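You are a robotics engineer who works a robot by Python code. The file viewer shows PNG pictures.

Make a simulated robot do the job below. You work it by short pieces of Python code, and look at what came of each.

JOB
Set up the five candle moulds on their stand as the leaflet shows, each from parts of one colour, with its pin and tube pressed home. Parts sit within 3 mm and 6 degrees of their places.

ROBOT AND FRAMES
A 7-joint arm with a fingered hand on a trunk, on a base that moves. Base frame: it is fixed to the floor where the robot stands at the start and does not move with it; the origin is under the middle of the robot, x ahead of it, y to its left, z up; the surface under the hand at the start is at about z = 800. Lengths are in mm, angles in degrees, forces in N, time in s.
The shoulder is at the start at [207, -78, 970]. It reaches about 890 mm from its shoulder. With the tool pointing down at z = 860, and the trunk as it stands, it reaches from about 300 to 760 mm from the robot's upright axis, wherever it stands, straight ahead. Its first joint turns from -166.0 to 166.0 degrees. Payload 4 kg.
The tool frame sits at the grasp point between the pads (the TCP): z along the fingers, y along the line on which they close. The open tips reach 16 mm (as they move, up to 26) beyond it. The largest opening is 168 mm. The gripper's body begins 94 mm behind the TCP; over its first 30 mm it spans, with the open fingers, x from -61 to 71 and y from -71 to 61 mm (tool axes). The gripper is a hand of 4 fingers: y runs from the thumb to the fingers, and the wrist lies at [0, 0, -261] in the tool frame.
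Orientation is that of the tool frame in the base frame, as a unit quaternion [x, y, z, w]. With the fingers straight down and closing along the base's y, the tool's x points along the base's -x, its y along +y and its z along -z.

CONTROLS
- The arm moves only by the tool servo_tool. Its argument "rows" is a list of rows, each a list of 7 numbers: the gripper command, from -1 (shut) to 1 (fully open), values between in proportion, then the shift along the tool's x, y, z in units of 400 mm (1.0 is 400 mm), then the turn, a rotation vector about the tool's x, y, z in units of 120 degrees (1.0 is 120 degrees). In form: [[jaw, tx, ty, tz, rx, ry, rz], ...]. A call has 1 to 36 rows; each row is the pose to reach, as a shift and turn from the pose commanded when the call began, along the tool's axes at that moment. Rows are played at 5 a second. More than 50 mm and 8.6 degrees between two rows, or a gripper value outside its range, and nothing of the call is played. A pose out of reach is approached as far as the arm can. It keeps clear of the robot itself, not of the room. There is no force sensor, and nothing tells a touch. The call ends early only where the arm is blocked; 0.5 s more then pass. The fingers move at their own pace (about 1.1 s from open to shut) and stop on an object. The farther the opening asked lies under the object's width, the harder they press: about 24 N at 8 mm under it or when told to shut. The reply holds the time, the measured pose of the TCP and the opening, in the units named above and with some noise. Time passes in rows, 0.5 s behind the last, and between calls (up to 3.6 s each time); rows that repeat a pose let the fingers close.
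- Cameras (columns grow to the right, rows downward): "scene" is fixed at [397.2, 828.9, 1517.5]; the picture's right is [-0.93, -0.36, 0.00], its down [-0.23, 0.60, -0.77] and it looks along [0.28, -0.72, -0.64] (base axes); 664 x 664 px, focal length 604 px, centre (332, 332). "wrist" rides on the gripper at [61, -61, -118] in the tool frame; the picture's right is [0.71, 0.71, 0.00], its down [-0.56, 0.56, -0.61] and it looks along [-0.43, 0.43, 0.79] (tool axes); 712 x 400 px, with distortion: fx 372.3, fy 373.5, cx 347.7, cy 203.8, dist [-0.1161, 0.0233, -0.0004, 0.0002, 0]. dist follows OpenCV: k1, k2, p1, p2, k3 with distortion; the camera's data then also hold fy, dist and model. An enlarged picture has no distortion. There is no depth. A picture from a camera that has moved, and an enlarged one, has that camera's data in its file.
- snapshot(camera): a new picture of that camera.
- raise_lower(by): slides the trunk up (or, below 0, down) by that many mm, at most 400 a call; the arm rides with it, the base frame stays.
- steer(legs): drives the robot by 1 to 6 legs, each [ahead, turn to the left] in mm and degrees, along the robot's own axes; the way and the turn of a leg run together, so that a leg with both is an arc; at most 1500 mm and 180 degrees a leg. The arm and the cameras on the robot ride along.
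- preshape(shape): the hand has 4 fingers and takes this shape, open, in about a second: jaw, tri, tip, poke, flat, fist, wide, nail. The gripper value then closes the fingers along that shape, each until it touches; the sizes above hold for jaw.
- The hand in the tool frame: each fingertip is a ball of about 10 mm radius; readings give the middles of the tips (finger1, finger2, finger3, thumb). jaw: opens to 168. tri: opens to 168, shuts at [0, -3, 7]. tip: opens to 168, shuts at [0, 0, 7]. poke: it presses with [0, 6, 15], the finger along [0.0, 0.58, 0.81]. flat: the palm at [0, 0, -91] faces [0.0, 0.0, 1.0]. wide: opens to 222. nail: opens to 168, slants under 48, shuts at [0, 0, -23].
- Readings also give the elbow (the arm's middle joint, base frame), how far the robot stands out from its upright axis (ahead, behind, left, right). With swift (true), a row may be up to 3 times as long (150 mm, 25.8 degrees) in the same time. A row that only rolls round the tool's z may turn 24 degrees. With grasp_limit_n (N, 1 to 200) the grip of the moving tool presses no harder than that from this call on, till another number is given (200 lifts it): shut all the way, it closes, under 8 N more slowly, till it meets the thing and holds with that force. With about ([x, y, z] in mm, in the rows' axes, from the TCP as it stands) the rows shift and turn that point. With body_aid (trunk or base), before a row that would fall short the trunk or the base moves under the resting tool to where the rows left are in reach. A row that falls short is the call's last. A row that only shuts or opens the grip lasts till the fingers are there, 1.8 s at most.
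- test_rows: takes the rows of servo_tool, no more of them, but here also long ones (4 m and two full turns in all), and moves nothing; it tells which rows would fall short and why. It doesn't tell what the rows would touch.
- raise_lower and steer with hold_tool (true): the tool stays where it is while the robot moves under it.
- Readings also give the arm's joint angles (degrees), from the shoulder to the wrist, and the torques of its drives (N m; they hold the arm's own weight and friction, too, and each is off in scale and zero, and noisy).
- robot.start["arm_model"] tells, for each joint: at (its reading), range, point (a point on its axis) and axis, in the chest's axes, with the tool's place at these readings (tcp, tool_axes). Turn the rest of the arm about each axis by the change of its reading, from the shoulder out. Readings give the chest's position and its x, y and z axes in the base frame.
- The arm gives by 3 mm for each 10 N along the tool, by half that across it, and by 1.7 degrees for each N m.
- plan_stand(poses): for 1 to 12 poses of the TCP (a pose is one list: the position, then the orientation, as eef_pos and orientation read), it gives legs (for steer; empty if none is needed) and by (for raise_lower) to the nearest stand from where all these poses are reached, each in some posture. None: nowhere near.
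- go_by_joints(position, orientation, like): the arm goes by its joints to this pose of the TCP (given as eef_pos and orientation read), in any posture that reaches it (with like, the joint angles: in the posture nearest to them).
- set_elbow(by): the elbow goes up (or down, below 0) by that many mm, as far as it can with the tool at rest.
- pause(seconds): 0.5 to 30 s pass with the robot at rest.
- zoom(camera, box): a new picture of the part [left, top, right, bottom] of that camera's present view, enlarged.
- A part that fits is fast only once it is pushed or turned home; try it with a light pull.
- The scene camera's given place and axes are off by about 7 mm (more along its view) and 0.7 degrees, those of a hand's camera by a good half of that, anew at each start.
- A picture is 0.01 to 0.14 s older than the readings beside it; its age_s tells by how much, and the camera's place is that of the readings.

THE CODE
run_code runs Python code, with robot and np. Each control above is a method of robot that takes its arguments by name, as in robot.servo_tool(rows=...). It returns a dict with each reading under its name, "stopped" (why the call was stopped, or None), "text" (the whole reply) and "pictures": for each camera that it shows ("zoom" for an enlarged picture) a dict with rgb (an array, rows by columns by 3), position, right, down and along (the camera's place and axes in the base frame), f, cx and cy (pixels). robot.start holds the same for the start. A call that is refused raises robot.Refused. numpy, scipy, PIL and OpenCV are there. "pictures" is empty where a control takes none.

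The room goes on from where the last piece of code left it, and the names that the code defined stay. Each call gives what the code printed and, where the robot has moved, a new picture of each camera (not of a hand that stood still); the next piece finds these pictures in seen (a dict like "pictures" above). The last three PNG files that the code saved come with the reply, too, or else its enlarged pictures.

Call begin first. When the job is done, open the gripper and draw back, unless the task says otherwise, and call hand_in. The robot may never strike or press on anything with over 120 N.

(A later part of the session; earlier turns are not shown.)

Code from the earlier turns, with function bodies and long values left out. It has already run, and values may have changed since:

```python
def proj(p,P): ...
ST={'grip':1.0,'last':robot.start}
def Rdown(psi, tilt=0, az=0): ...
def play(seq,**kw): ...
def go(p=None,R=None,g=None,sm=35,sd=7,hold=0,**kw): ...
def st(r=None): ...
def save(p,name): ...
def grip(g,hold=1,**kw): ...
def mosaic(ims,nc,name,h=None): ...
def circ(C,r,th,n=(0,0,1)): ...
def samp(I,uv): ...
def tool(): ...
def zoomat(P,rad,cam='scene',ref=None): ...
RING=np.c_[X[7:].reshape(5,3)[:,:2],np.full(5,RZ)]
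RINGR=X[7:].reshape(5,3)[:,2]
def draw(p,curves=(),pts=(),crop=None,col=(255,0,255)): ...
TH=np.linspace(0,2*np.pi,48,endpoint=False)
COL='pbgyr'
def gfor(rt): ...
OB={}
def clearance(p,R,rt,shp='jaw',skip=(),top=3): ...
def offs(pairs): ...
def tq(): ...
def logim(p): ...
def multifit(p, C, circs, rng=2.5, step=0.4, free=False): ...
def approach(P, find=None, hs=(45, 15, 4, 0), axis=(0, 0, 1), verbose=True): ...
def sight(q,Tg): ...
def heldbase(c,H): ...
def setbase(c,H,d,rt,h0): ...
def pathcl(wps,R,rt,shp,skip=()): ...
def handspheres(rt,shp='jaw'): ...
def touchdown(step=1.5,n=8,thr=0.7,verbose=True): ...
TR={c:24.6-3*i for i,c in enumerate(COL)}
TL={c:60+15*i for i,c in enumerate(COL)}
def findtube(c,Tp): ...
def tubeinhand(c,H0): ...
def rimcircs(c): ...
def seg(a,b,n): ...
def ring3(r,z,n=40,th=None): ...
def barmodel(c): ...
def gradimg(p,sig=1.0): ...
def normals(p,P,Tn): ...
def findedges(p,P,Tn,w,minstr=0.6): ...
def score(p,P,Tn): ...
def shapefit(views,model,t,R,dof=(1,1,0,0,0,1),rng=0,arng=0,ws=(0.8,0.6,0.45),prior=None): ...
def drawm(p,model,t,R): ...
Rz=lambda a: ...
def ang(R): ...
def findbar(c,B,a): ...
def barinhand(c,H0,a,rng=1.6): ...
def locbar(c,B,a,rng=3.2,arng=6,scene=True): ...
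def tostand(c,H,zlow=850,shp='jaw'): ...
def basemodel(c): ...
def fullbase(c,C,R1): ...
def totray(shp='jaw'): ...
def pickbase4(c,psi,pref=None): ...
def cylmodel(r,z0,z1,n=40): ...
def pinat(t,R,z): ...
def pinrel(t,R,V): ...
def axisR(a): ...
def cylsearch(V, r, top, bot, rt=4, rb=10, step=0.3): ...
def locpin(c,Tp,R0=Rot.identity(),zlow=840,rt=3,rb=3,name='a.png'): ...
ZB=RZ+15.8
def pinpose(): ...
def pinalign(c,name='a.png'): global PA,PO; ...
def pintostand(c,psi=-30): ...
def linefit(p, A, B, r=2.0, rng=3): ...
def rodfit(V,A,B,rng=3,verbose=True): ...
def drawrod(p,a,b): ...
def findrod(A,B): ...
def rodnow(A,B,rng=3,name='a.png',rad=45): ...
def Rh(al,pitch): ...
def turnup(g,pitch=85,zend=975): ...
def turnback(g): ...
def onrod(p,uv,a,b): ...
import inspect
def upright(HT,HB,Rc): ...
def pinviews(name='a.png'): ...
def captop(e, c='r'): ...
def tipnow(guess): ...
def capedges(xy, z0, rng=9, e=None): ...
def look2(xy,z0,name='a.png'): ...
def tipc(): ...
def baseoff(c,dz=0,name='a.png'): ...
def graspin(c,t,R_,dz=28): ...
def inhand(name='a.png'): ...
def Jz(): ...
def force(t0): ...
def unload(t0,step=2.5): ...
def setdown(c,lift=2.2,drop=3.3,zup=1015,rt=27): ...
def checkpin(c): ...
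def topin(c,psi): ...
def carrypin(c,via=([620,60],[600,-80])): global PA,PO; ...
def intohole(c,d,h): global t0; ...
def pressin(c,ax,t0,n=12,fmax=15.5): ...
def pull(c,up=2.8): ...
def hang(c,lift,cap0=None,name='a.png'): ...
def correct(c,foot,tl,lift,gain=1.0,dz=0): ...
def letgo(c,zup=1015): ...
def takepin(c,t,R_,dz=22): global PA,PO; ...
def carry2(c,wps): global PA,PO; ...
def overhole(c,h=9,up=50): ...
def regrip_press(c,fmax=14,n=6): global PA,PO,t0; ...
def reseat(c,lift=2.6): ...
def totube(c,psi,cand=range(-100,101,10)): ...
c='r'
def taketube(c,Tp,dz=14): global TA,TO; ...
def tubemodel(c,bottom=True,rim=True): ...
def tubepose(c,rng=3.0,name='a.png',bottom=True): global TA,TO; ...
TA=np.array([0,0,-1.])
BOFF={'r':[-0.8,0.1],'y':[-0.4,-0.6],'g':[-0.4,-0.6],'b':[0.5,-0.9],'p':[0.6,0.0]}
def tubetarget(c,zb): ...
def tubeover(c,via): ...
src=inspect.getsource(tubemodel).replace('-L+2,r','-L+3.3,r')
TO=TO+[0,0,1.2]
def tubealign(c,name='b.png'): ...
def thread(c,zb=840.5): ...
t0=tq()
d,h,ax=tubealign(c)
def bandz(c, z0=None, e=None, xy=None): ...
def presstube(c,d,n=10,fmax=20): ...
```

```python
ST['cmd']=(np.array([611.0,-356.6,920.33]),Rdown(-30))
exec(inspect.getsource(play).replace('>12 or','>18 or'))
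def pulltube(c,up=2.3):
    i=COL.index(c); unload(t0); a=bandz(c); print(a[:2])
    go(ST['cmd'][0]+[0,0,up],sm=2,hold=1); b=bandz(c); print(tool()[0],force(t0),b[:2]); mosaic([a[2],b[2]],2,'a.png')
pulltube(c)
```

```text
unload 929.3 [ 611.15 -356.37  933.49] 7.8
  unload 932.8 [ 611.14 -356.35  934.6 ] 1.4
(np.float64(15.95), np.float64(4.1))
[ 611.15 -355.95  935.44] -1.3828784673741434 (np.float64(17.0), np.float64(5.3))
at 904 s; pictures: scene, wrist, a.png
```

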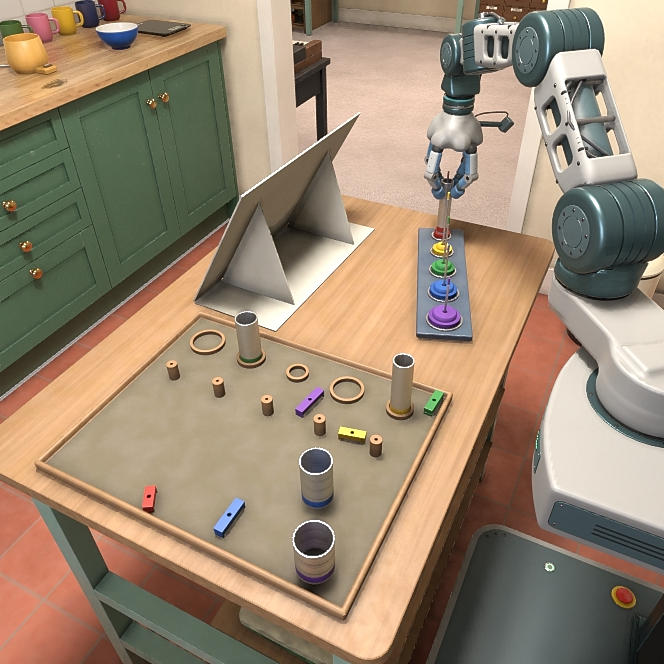

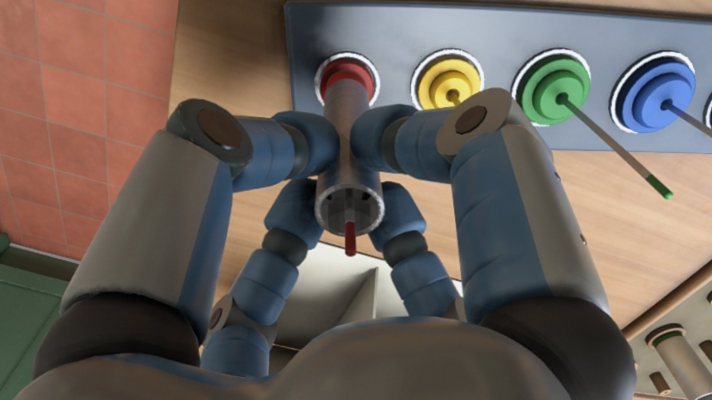

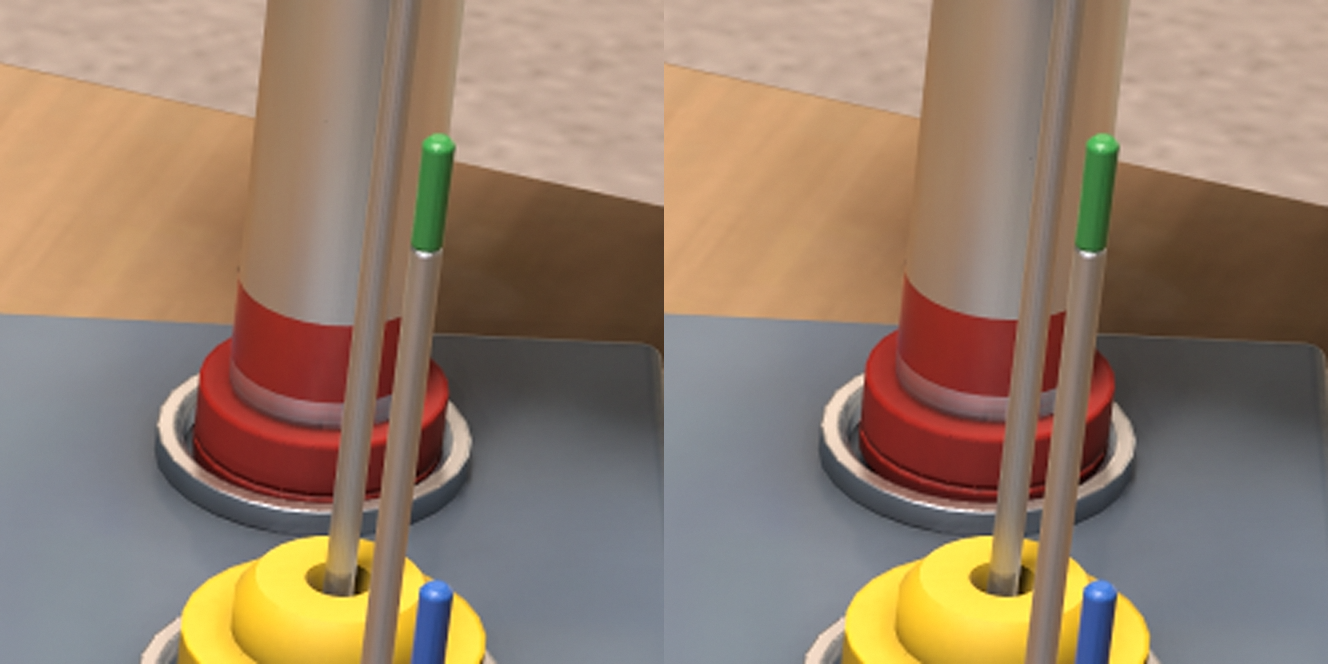

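```python
a=bandz(c); go(ST['cmd'][0]+[0,0,1.5],sm=2,hold=1); b=bandz(c); print(b[:2]); mosaic([a[2],b[2]],2,'c.png')
def hangt(c,lift,name='b.png'):
    i=COL.index(c); t,R=tubepose(c,1.5); C=np.r_[RING[i][:2]+BOFF[c],ZB+lift]; out=[]; ims=[]
    for p in(zoomat(C-[0,0,6],40-3*i,'wrist'),zoomat(C-[0,0,3],46-2*i)):
        a,ea=multifit(p,C,[(28.85-3*i,-8)],2.0); b,eb=multifit(p,RING[i],[(RINGR[i],0)],1.5); out.append((p,a,b)); ims.append(draw(p,[circ(a-[0,0,8],28.85-3*i,TH),circ(b,RINGR[i],TH)]))
    mosaic(ims,2,name,h=500); tl=R.apply([0,0,1])[:2]; d=offs(out)-11*tl; print('  foot',d,'tilt',np.degrees(tl)); return d,tl
foot,tl=hangt(c,2.5)
```

```text
(np.float64(18.0), np.float64(6.2))
r top [ 615.45 -351.9   948.68] tilt [0.76 1.17] 0.11 in hand [ -1.63   6.15 -12.6 ] [-0.    0.03 -1.  ]
  foot [-0.59 -0.74] tilt [0.76 1.17]
at 905 s; pictures: scene, wrist, c.png, a.png, b.png
```

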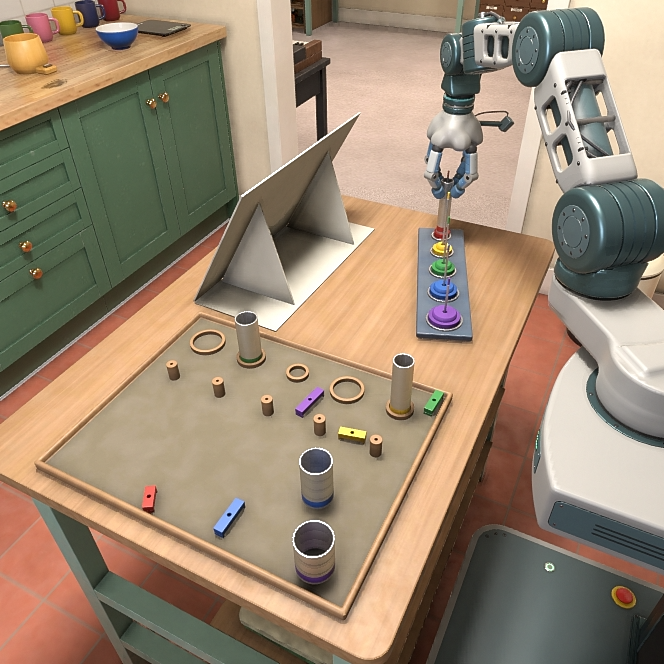

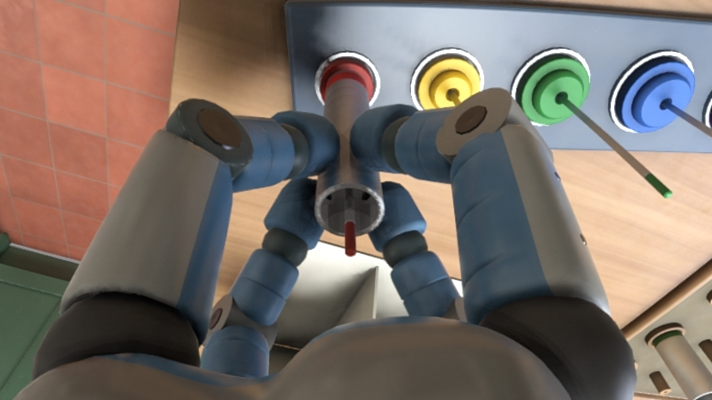

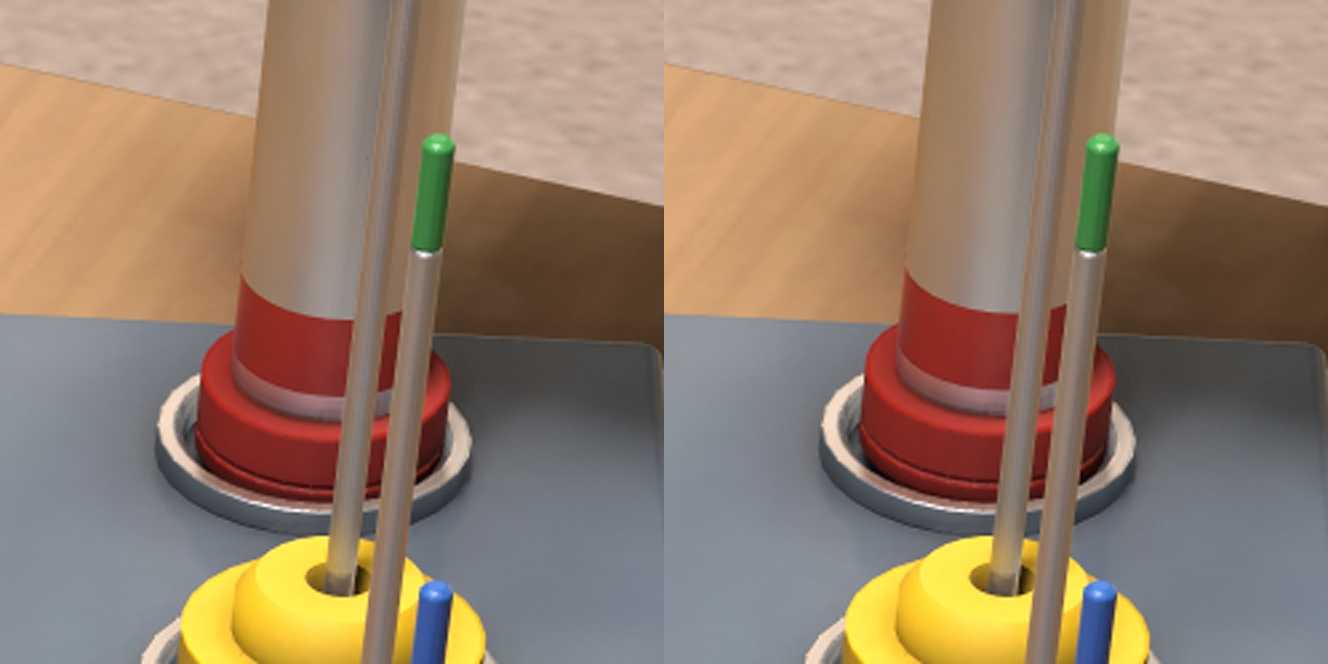

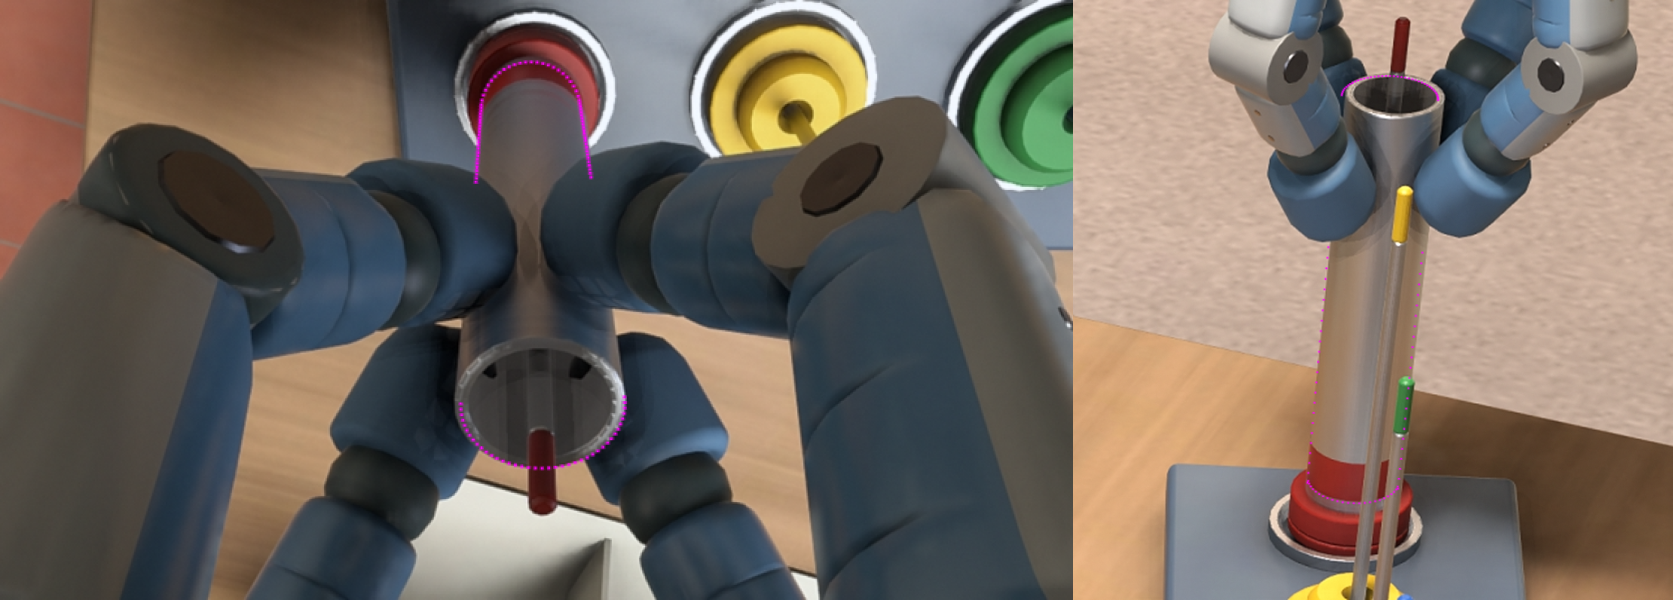

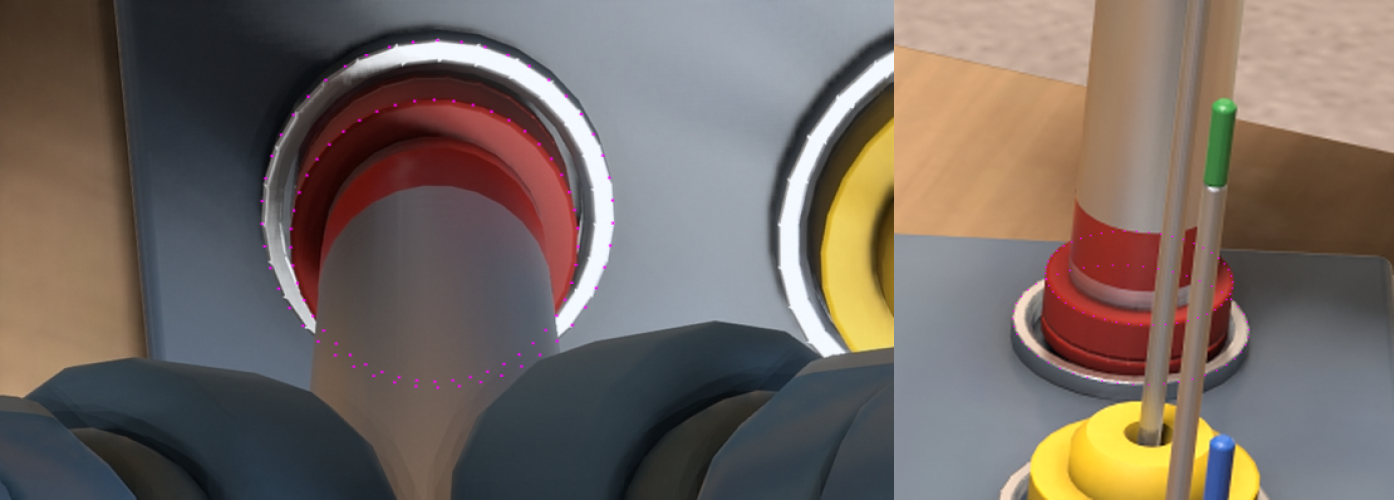

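```python
def hangt(c,lift,cap0=None,name='a.png'):
    i=COL.index(c); C=np.r_[RING[i][:2]+BOFF[c],ZB+lift]; cs=[(28.85-3*i,-8)]; out=[];ims=[]
    for p in(zoomat(C-[0,0,8],40-3*i,'wrist'),zoomat(C-[0,0,8],45-2*i)):
        a,ea=multifit(p,C,cs,2.4); b,eb=multifit(p,RING[i],[(RINGR[i],0)],1.5); out.append((p,a,b)); ims.append(draw(p,[circ(a+[0,0,d],r,TH) for r,d in cs]+[circ(b,RINGR[i],TH)]))
    d=offs(out); zt=969.3-15*(4-i)+lift
    if cap0 is None: tt,RT=tool(); cap0=(tt+RT.apply(tipc()))[:2]
    A=np.r_[cap0,zt-2]; B=np.r_[cap0,zt-15]; V=[zoomat(A-[0,0,8],16,'wrist'),zoomat(A-[0,0,8],40)]; a,b=rodfit(V,A,B,3,verbose=False); m=(a+b)/2
    ims+=[drawrod(p,a,b) for p in V]; mosaic(ims,2,name,h=400)
    dc=offs([(V[0],m,out[0][2]*[1,1,0]+[0,0,m[2]]),(V[1],m,out[1][2]*[1,1,0]+[0,0,m[2]])]); tl=(dc-d)/(m[2]-C[2]+8)
    print('flange',d,'cap',dc,'tilt deg',np.degrees(tl),'foot',d-11*tl); return d-11*tl,tl
def reseatt(c,lift=2.2):
    foot,tl=hangt(c,lift)
    correct(c,foot,tl,lift,gain=0.7,dz=-0.8); foot,tl=hangt(c,lift-0.8)
    correct(c,foot,tl,lift-0.8,gain=0.5,dz=-1.3); F=force(t0); print(F)
    for k in range(4):
        if F>1.5: break
        go(ST['cmd'][0]-[0,0,1],hold=1); F=force(t0); print(F)
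    return hangt(c,0)
foot,tl=reseatt(c,2.1)
```

```text
flange [-0.4  -0.52] cap [0.29 0.65] tilt deg [0.3 0.5] foot [-0.46 -0.62]
flange [-0.38 -0.82] cap [0.37 0.7 ] tilt deg [0.32 0.66] foot [-0.45 -0.95]
-1.6350855393532846
0.12991807580459153
2.746733612173661
flange [-0.03  0.16] cap [0.32 0.51] tilt deg [0.15 0.15] foot [-0.06  0.13]
at 907 s; pictures: scene, wrist, a.png
```

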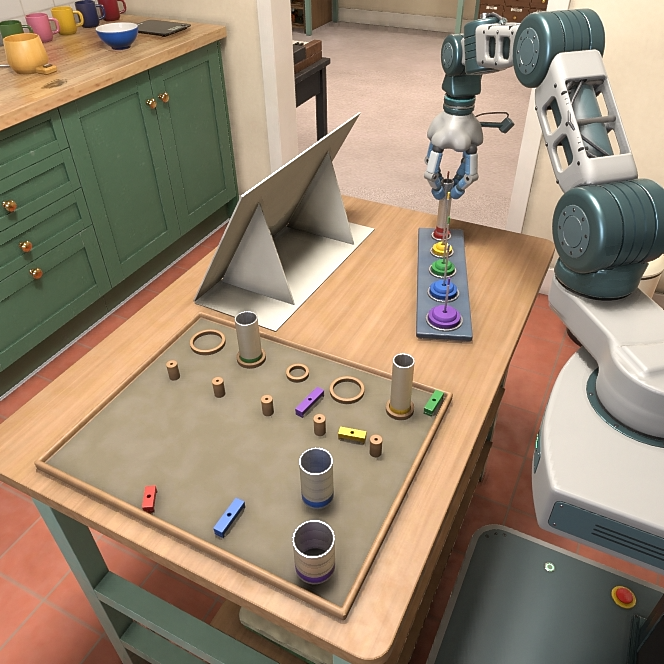

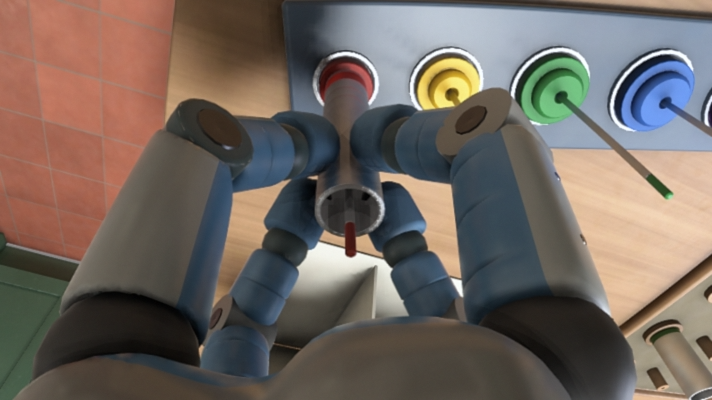

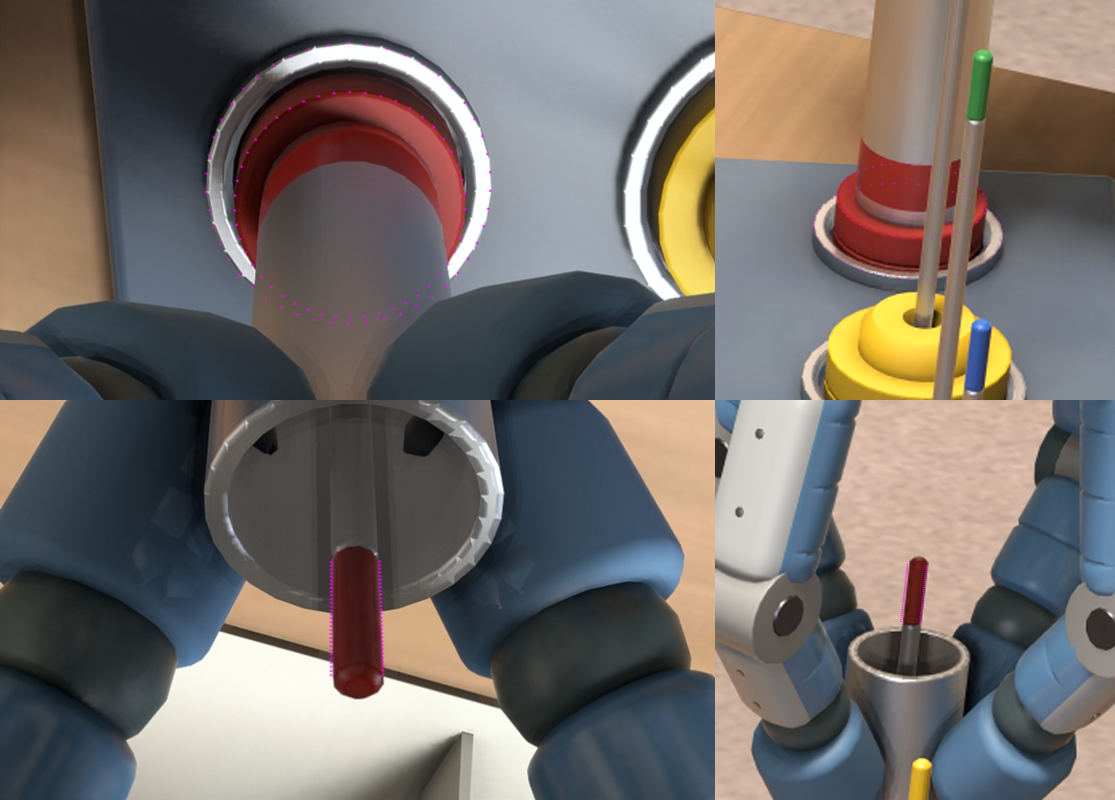

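```python
def letgot(c,zup=1010):
    i=COL.index(c); grip(gfor(TR[c]+24),hold=3); print(ST['last']['fingertips'])
    go(np.r_[RING[i][:2],ST['cmd'][0][2]+22],Rdown(-30),sm=8); go(np.r_[RING[i][:2],max(zup,1000)],sm=15,hold=1); st()
    OB['stube_'+c]=[[*RING[i][:2],TR[c]+1,827.5+TL[c]]]; d,tl=hangt(c,0,RING[i][:2]); BOFF[c]=d; print(bandz(c)[:2])
letgot(c)
```

```text
[[35.9, -0.2, 7.2], [-0.1, 36.6, 7.6], [-35.6, 0.0, 5.7], [0.1, -37.1, 6.6]]
pos [ 612.2 -350.1 1010. ] err [-1.93  2.15  0.  ] angerr [ 0.05 -0.25  0.09] gap 52.5 q [48.8, -0.8, 37.4, 63.4, -1.0, 79.1, -112.0] base [168.3, 163.9, -5.2] trunk [-586.0, 4.0] t 911.1
flange [ 0.01 -0.26] cap [0.34 0.2 ] tilt deg [0.14 0.2 ] foot [-0.02 -0.3 ]
(np.float64(15.95), np.float64(4.0))
at 911 s; pictures: scene, wrist, a.png
```

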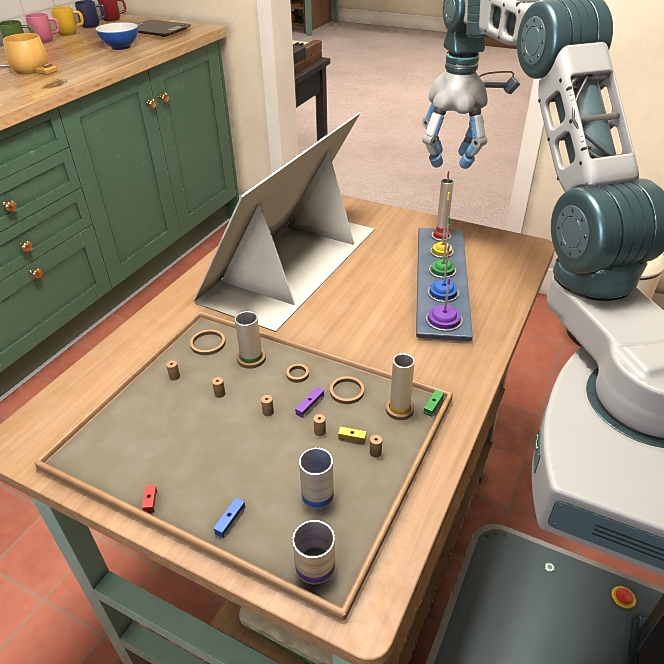

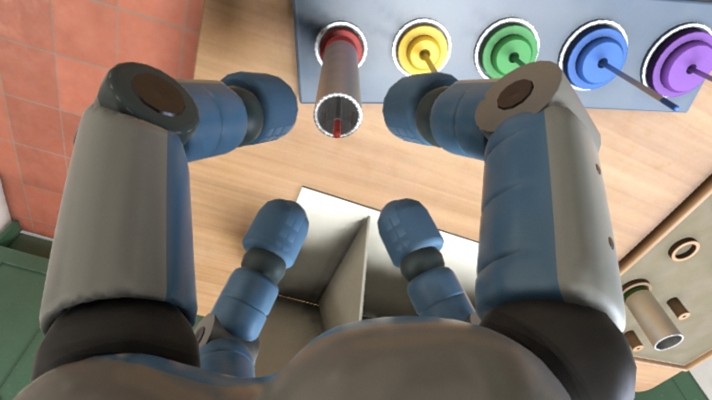

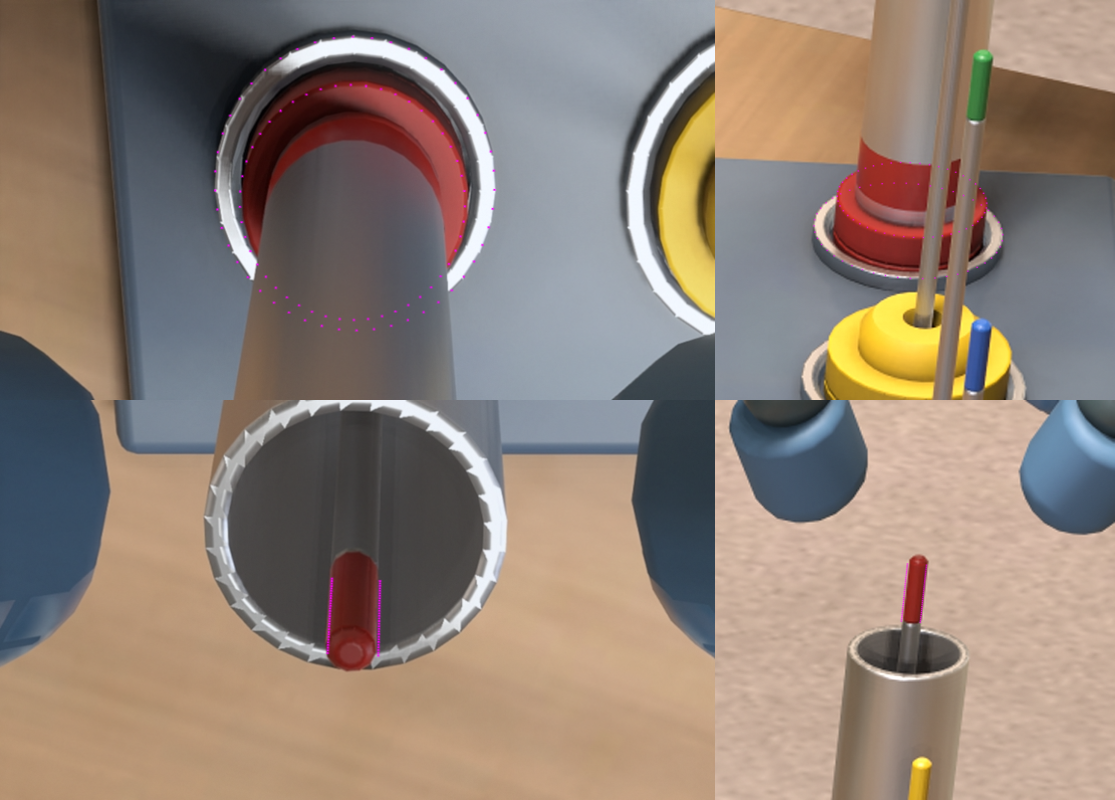

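```python
exec(src.replace('-L+3.3,r','-L+4.0,r'))
def tubeover(c,via):
    i=COL.index(c); tip=969.3-15*(4-i); Rp=Rdown(-30); Pp=np.r_[RING[i][:2]+BOFF[c],tip+9]-Rp.apply(TO-TA*TL[c]); z=max(Pp[2],940+TL[c]-13)
    print(Pp,clearance(Pp-[0,0,tip+9-827],Rp,TR[c]+24,skip=('spin_'+c,'base_'+c)))
    go(ST['cmd'][0]*[1,1,0]+[0,0,z],sm=18)
    for p_ in via+[Pp[:2]]:
        cl=pathcl([ST['cmd'][0],[*p_,z]],Rp,TR[c]+10,'jaw'); assert cl[0][0]>25,cl
        r=go([*p_,z],Rp,sm=22); st(); assert not r['stopped']
    go(Pp,sm=12,hold=1); print(ST['last']['fingertips']); t,R=tubepose(c); print('bottom',t-R.apply([0,0,TL[c]])-np.r_[RING[i][:2]+BOFF[c],tip]); return t,R
c='y'; Tp=totube(c,-30,[50,60,70])
```

```text
clear [(67.2, 'bar_g'), (67.3, 'hold_r'), (70.9, 'rim')]
posture [array([ 50., -62.,  -8., 118.,  -0.,  70., -43.])] 5 path [ 600.   -349.83 1030.62    0.  ] [ 681.65   60.   1054.12    0.22] (47.1, 'spin_r') None
posture [array([  70., -106.,    4.,  111.,   -0.,   65.,  -29.]), array([  70., -106.,   16.,  120.,   -0.,   44.,  -29.])] 12 path [ 551.34   61.16 1010.      0.  ] [ 599.62  171.98 1040.16    0.21] (83.2, 'tube_y') 151
pos [ 552.1  172.4 1010.2] err [0.76 0.42 0.2 ] angerr [-0.06 -0.22 -0.02] gap 58.5 q [45.3, -82.4, -10.9, 126.8, 0.3, 64.0, -28.1] base [168.2, 163.9, -5.2] trunk [-586.0, 4.0] t 916.6
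pos [550.3 172.2 943.3] err [-1.04  0.22 -0.2 ] angerr [-0.03 -0.11 -0.02] gap 58.5 q [44.9, -81.9, -4.2, 134.7, 0.0, 49.4, -28.0] base [168.3, 163.9, -5.2] trunk [-583.0, 7.0] t 918.0
seen [-1.7 -0.4  0. ]
at 918 s; pictures: scene, wrist, a.png
```

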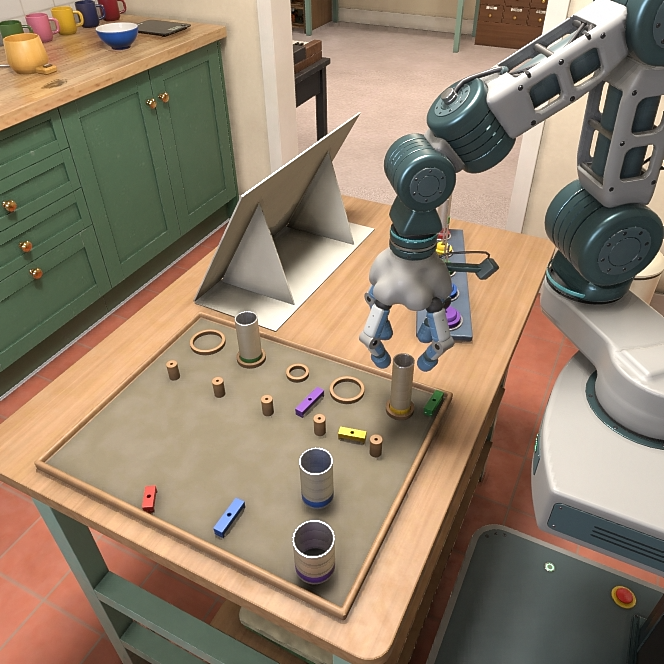

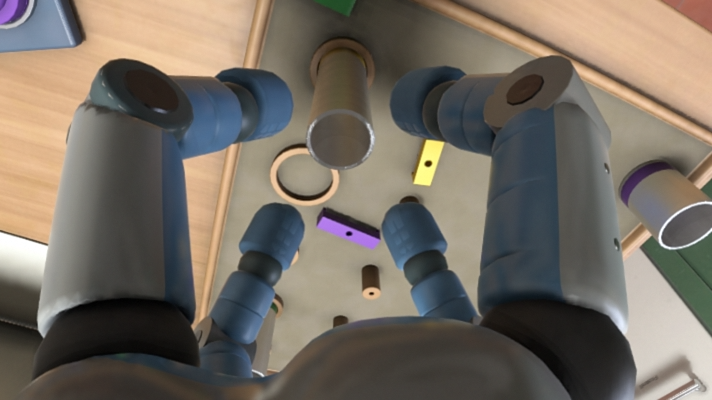

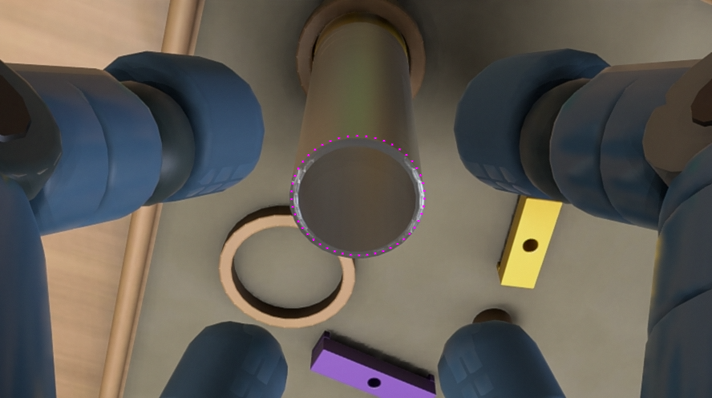

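```python
def taketube(c,Tp,dz=14,yoff=1.5):
    global TO,TA
    approach(Tp-[0,0,dz]-ST['cmd'][1].apply([0,yoff,0]),None,hs=(26,10,0)); grip(-1,hold=3,grasp_limit_n=11); print(ST['last']['fingertips'],tipc())
    tt,RT=tool(); TO=np.r_[tipc()[:2],-(Tp[2]-1-tt[2])]; TA=np.array([0,0,-1.])
    go(ST['cmd'][0]+[0,0,10],sm=4); go(ST['cmd'][0]+[0,0,20],sm=8,hold=1); print(ST['last']['fingertips']); OB['tube_'+c]=[]; st()
    return tubepose(c,5)
t,R_=taketube(c,Tp+[0.6,0.2,0])
```

```text
h 26 err [-0.27  0.49 -0.46] seen [0. 0. 0.] tq [-6.93 -3.55  0.1   0.01]
 h 10 err [-0.08  0.75  0.88] seen [0. 0. 0.] tq [-7.22 -3.5   0.09  0.01]
 h 0 err [0.53 0.04 0.54] seen [0. 0. 0.] tq [-7.55 -3.32  0.14  0.07]
[[22.2, -0.4, 7.3], [0.0, 26.0, 6.4], [-23.0, -0.5, 6.4], [0.0, -19.2, 6.7]] [-0.4  3.4  6.7]
[[22.2, -0.4, 7.3], [-0.7, 25.3, 7.2], [-23.0, -0.5, 6.4], [0.1, -18.7, 6.9]]
pos [549.1 169.6 926.9] err [-0.71  0.08 -0.51] angerr [ 0.08 -0.14 -0.02] gap 24.0 q [44.6, -81.2, -2.7, 137.0, 0.1, 45.5, -28.3] base [168.3, 163.9, -5.2] trunk [-583.0, 7.0] t 925.2
y top [552.18 171.16 940.22] tilt [-0.2   0.82] 0.09 in hand [ -1.95   2.67 -12.4 ] [ 0.01  0.01 -1.  ]
at 925 s; pictures: scene, wrist, a.png
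```

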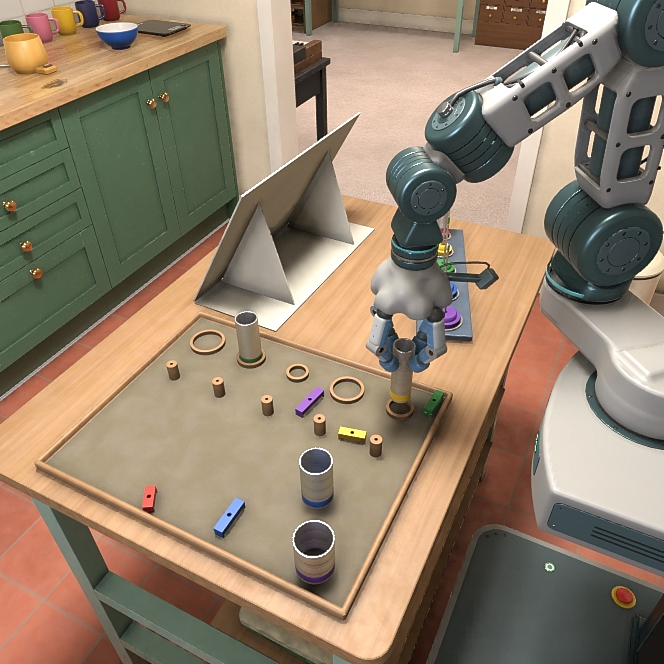

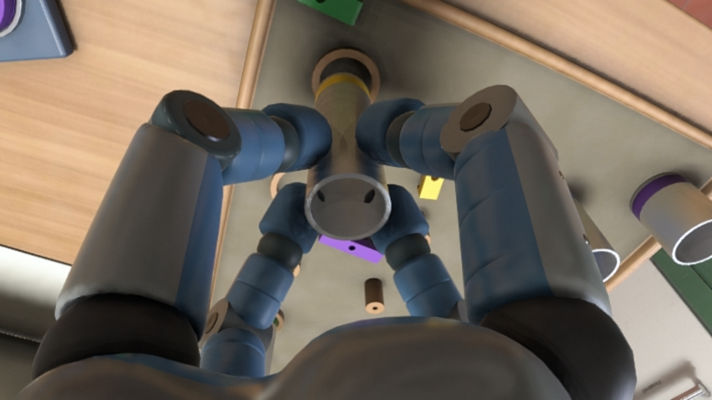

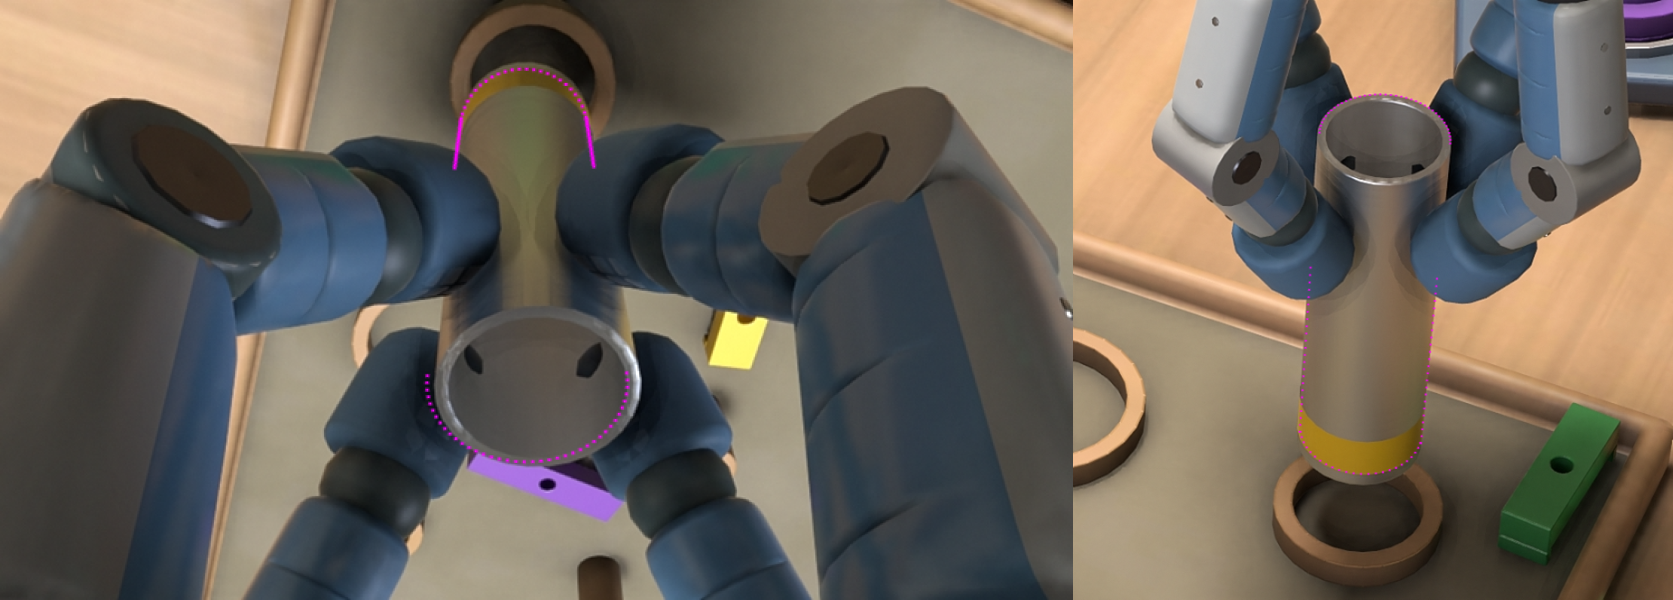

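```python
def tubemodel(c,bottom=True,rim=True):
    r=TR[c]; L=TL[c]
    def m(p,t,R):
        v=R.inv().apply(p['position']-t); d=np.hypot(v[0],v[1]); a=np.arctan2(v[1],v[0]); b=np.arccos(min(r/d,1)); wr=d<200
        arc=lambda th,z,rr:np.c_[rr*np.cos(th),rr*np.sin(th),np.full(len(th),z),-np.sin(th),np.cos(th),0*th]
        M=[cylmodel(r,-min(75,L-14) if wr else -min(45,L-20),-L+1.5,24)(p,t,R)]
        if bottom: M.append(arc(a+np.linspace(-b,b,24)*0.9,-L+4,r))
        if rim:
            M.append(arc(a+np.linspace(b,2*np.pi-b,36),-0.3,r)); M.append(arc(a+np.linspace(-b,b,36),-0.1,r-1.6))
        return np.concatenate(M)
    return m
TO=np.r_[tipc()[:2],TO[2]]; TA=np.array([0,0,-1.]); t,R_=tubepose(c,4,'b.png')
t,R_=tubeover(c,[[620,20],[640,-150]])
```

```text
y top [551.8  172.78 941.16] tilt [-0.28  1.36] 0.11 in hand [ -0.81   3.88 -13.34] [ 0.01  0.02 -1.  ]
[ 594.22 -289.36 1054.93] [(17.0, 'stube_r'), (27.6, 'spin_r'), (31.3, 'spin_g')]
pos [ 619.4   19.9 1056.4] err [-0.6  -0.1   1.47] angerr [ 0.19 -0.17 -0.02] gap 23.3 q [58.2, -64.0, -0.4, 106.4, -0.6, 73.9, -58.6] base [168.2, 163.9, -5.2] trunk [-583.0, 7.0] t 929.4
pos [ 639.4 -149.7 1054.7] err [-0.6   0.3  -0.23] angerr [ 0.19 -0.17 -0.02] gap 23.2 q [64.2, -45.0, 14.7, 88.0, -1.0, 77.3, -83.3] base [168.2, 163.9, -5.2] trunk [-583.0, 7.0] t 931.5
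pos [ 595.2 -289.6 1055.2] err [ 0.98 -0.24  0.27] angerr [ 0.05 -0.25 -0.02] gap 23.2 q [70.2, -33.0, 26.7, 70.7, -1.9, 82.6, -100.3] base [168.3, 163.9, -5.2] trunk [-583.0, 7.0] t 933.4
[[21.6, -0.7, 6.4], [-0.7, 25.3, 7.2], [-23.0, -0.5, 6.4], [0.1, -19.9, 6.4]]
y top [ 598.06 -286.73 1068.04] tilt [-0.31  0.45] 0.07 in hand [ -1.36   4.12 -12.82] [ 0.01  0.01 -1.  ]
bottom [1.58 1.47 8.74]
at 934 s; pictures: scene, wrist, b.png, a.png
```

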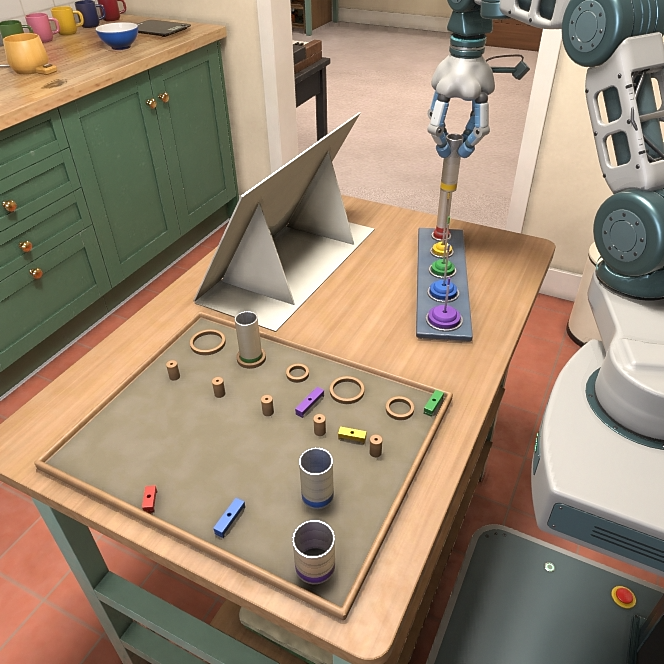

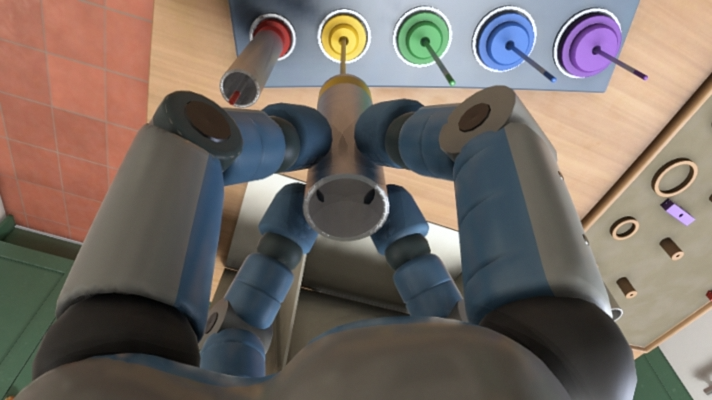

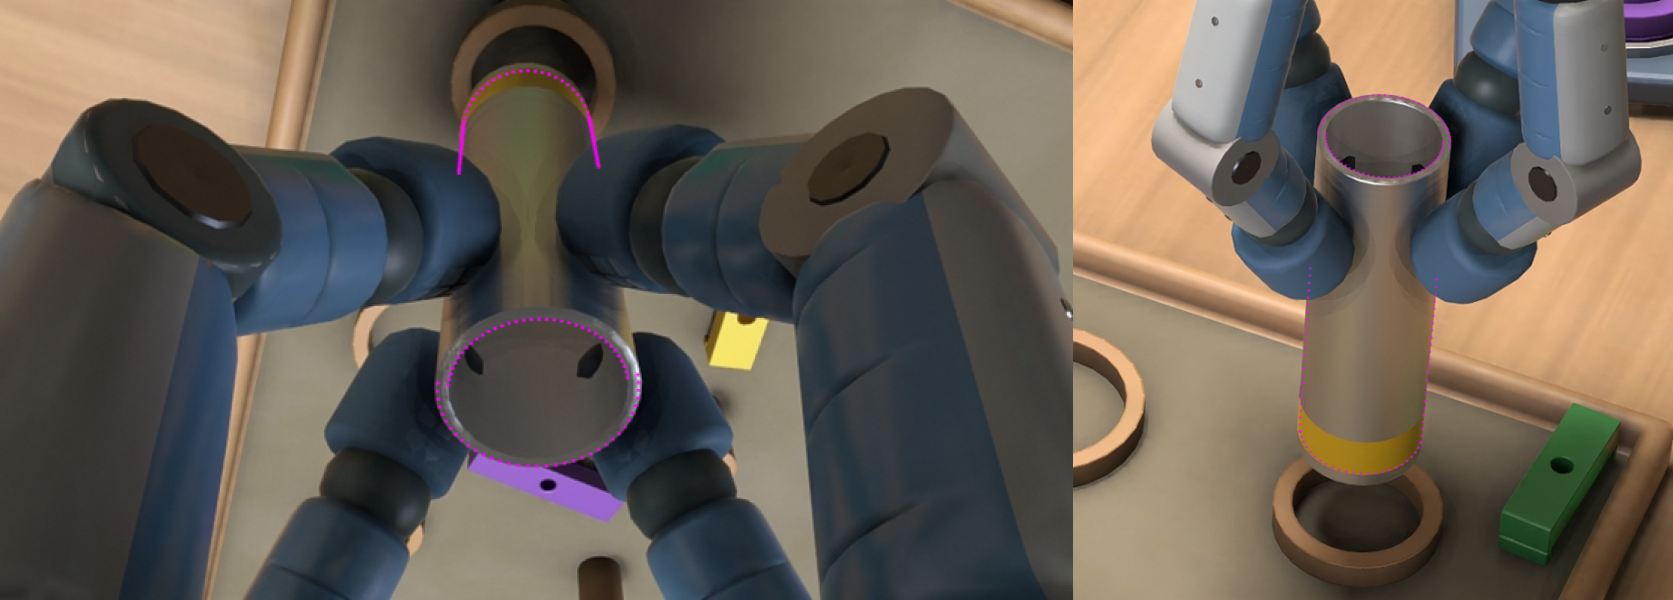

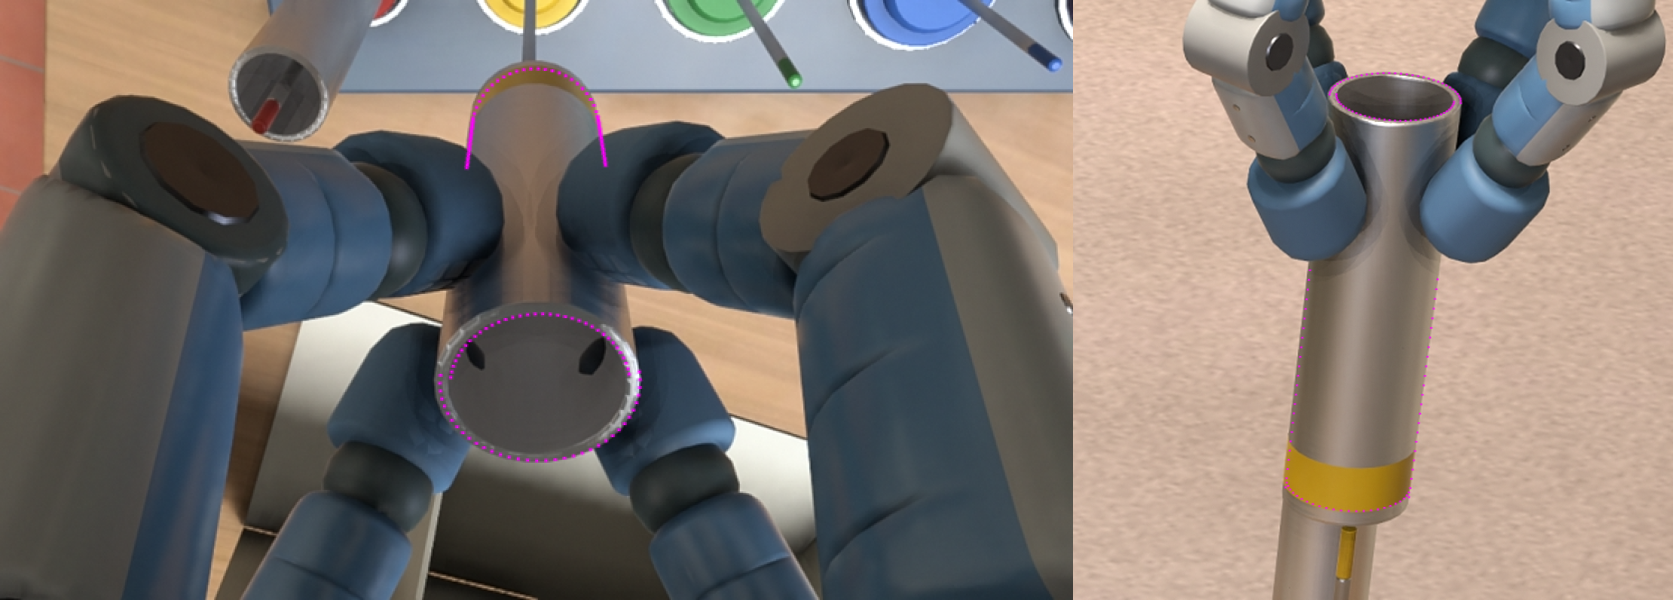

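```python
def ontospigot(c):
    global t0
    d,h,ax=thread(c)
    go(ST['cmd'][0]+np.r_[-d*0.8,-(h-10)],sm=3,hold=1); t0=tq(); d,h,ax=tubealign(c)
    assert np.linalg.norm(d)<2
    go(ST['cmd'][0]+np.r_[-d*0.6,-(h-5.5)],sm=3,hold=1); print('F',force(t0)); return tubealign(c)
d,h,ax=ontospigot(c)
```

```text
pos [ 593.2 -291.1 1009.9] err [-0.35 -0.12 -0.03] angerr [ 0.08 -0.14 -0.02] gap 23.3 q [71.9, -35.3, 28.1, 77.6, -0.5, 74.2, -101.0] base [168.3, 163.9, -5.2] trunk [-583.0, 7.0] t 937.1
pos [ 593.6 -290.4  933. ] err [0.05 0.58 0.33] angerr [ 0.08 -0.14 -0.02] gap 24.1 q [74.6, -38.8, 33.6, 84.4, -0.3, 62.0, -100.5] base [168.2, 163.9, -5.2] trunk [-583.0, 7.0] t 939.8
y top [ 595.53 -287.63  947.14] tilt [-0.24  1.09] 0.1 in hand [ -1.13   4.08 -12.99] [ 0.01  0.02 -1.  ]
  gap to flange 14.1 offset [-1.14 -0.44] base in ring [-0.31 -0.52] 0.07
y top [ 597.64 -288.16  942.26] tilt [-0.32  0.6 ] 0.08 in hand [ -1.71   3.75 -12.68] [ 0.01  0.01 -1.  ]
  gap to flange 9.3 offset [1.04 0.07] base in ring [-0.3  -0.55] 0.07
F 0.01988914182544762
y top [ 596.72 -287.52  938.72] tilt [-0.29  1.27] 0.08 in hand [ -0.99   4.1  -12.64] [ 0.01  0.02 -1.  ]
  gap to flange 6.3 offset [-0.06 -0.34] base in ring [-0.32 -0.47] 0.07
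at 942 s; pictures: scene, wrist, a.png, b.png
```

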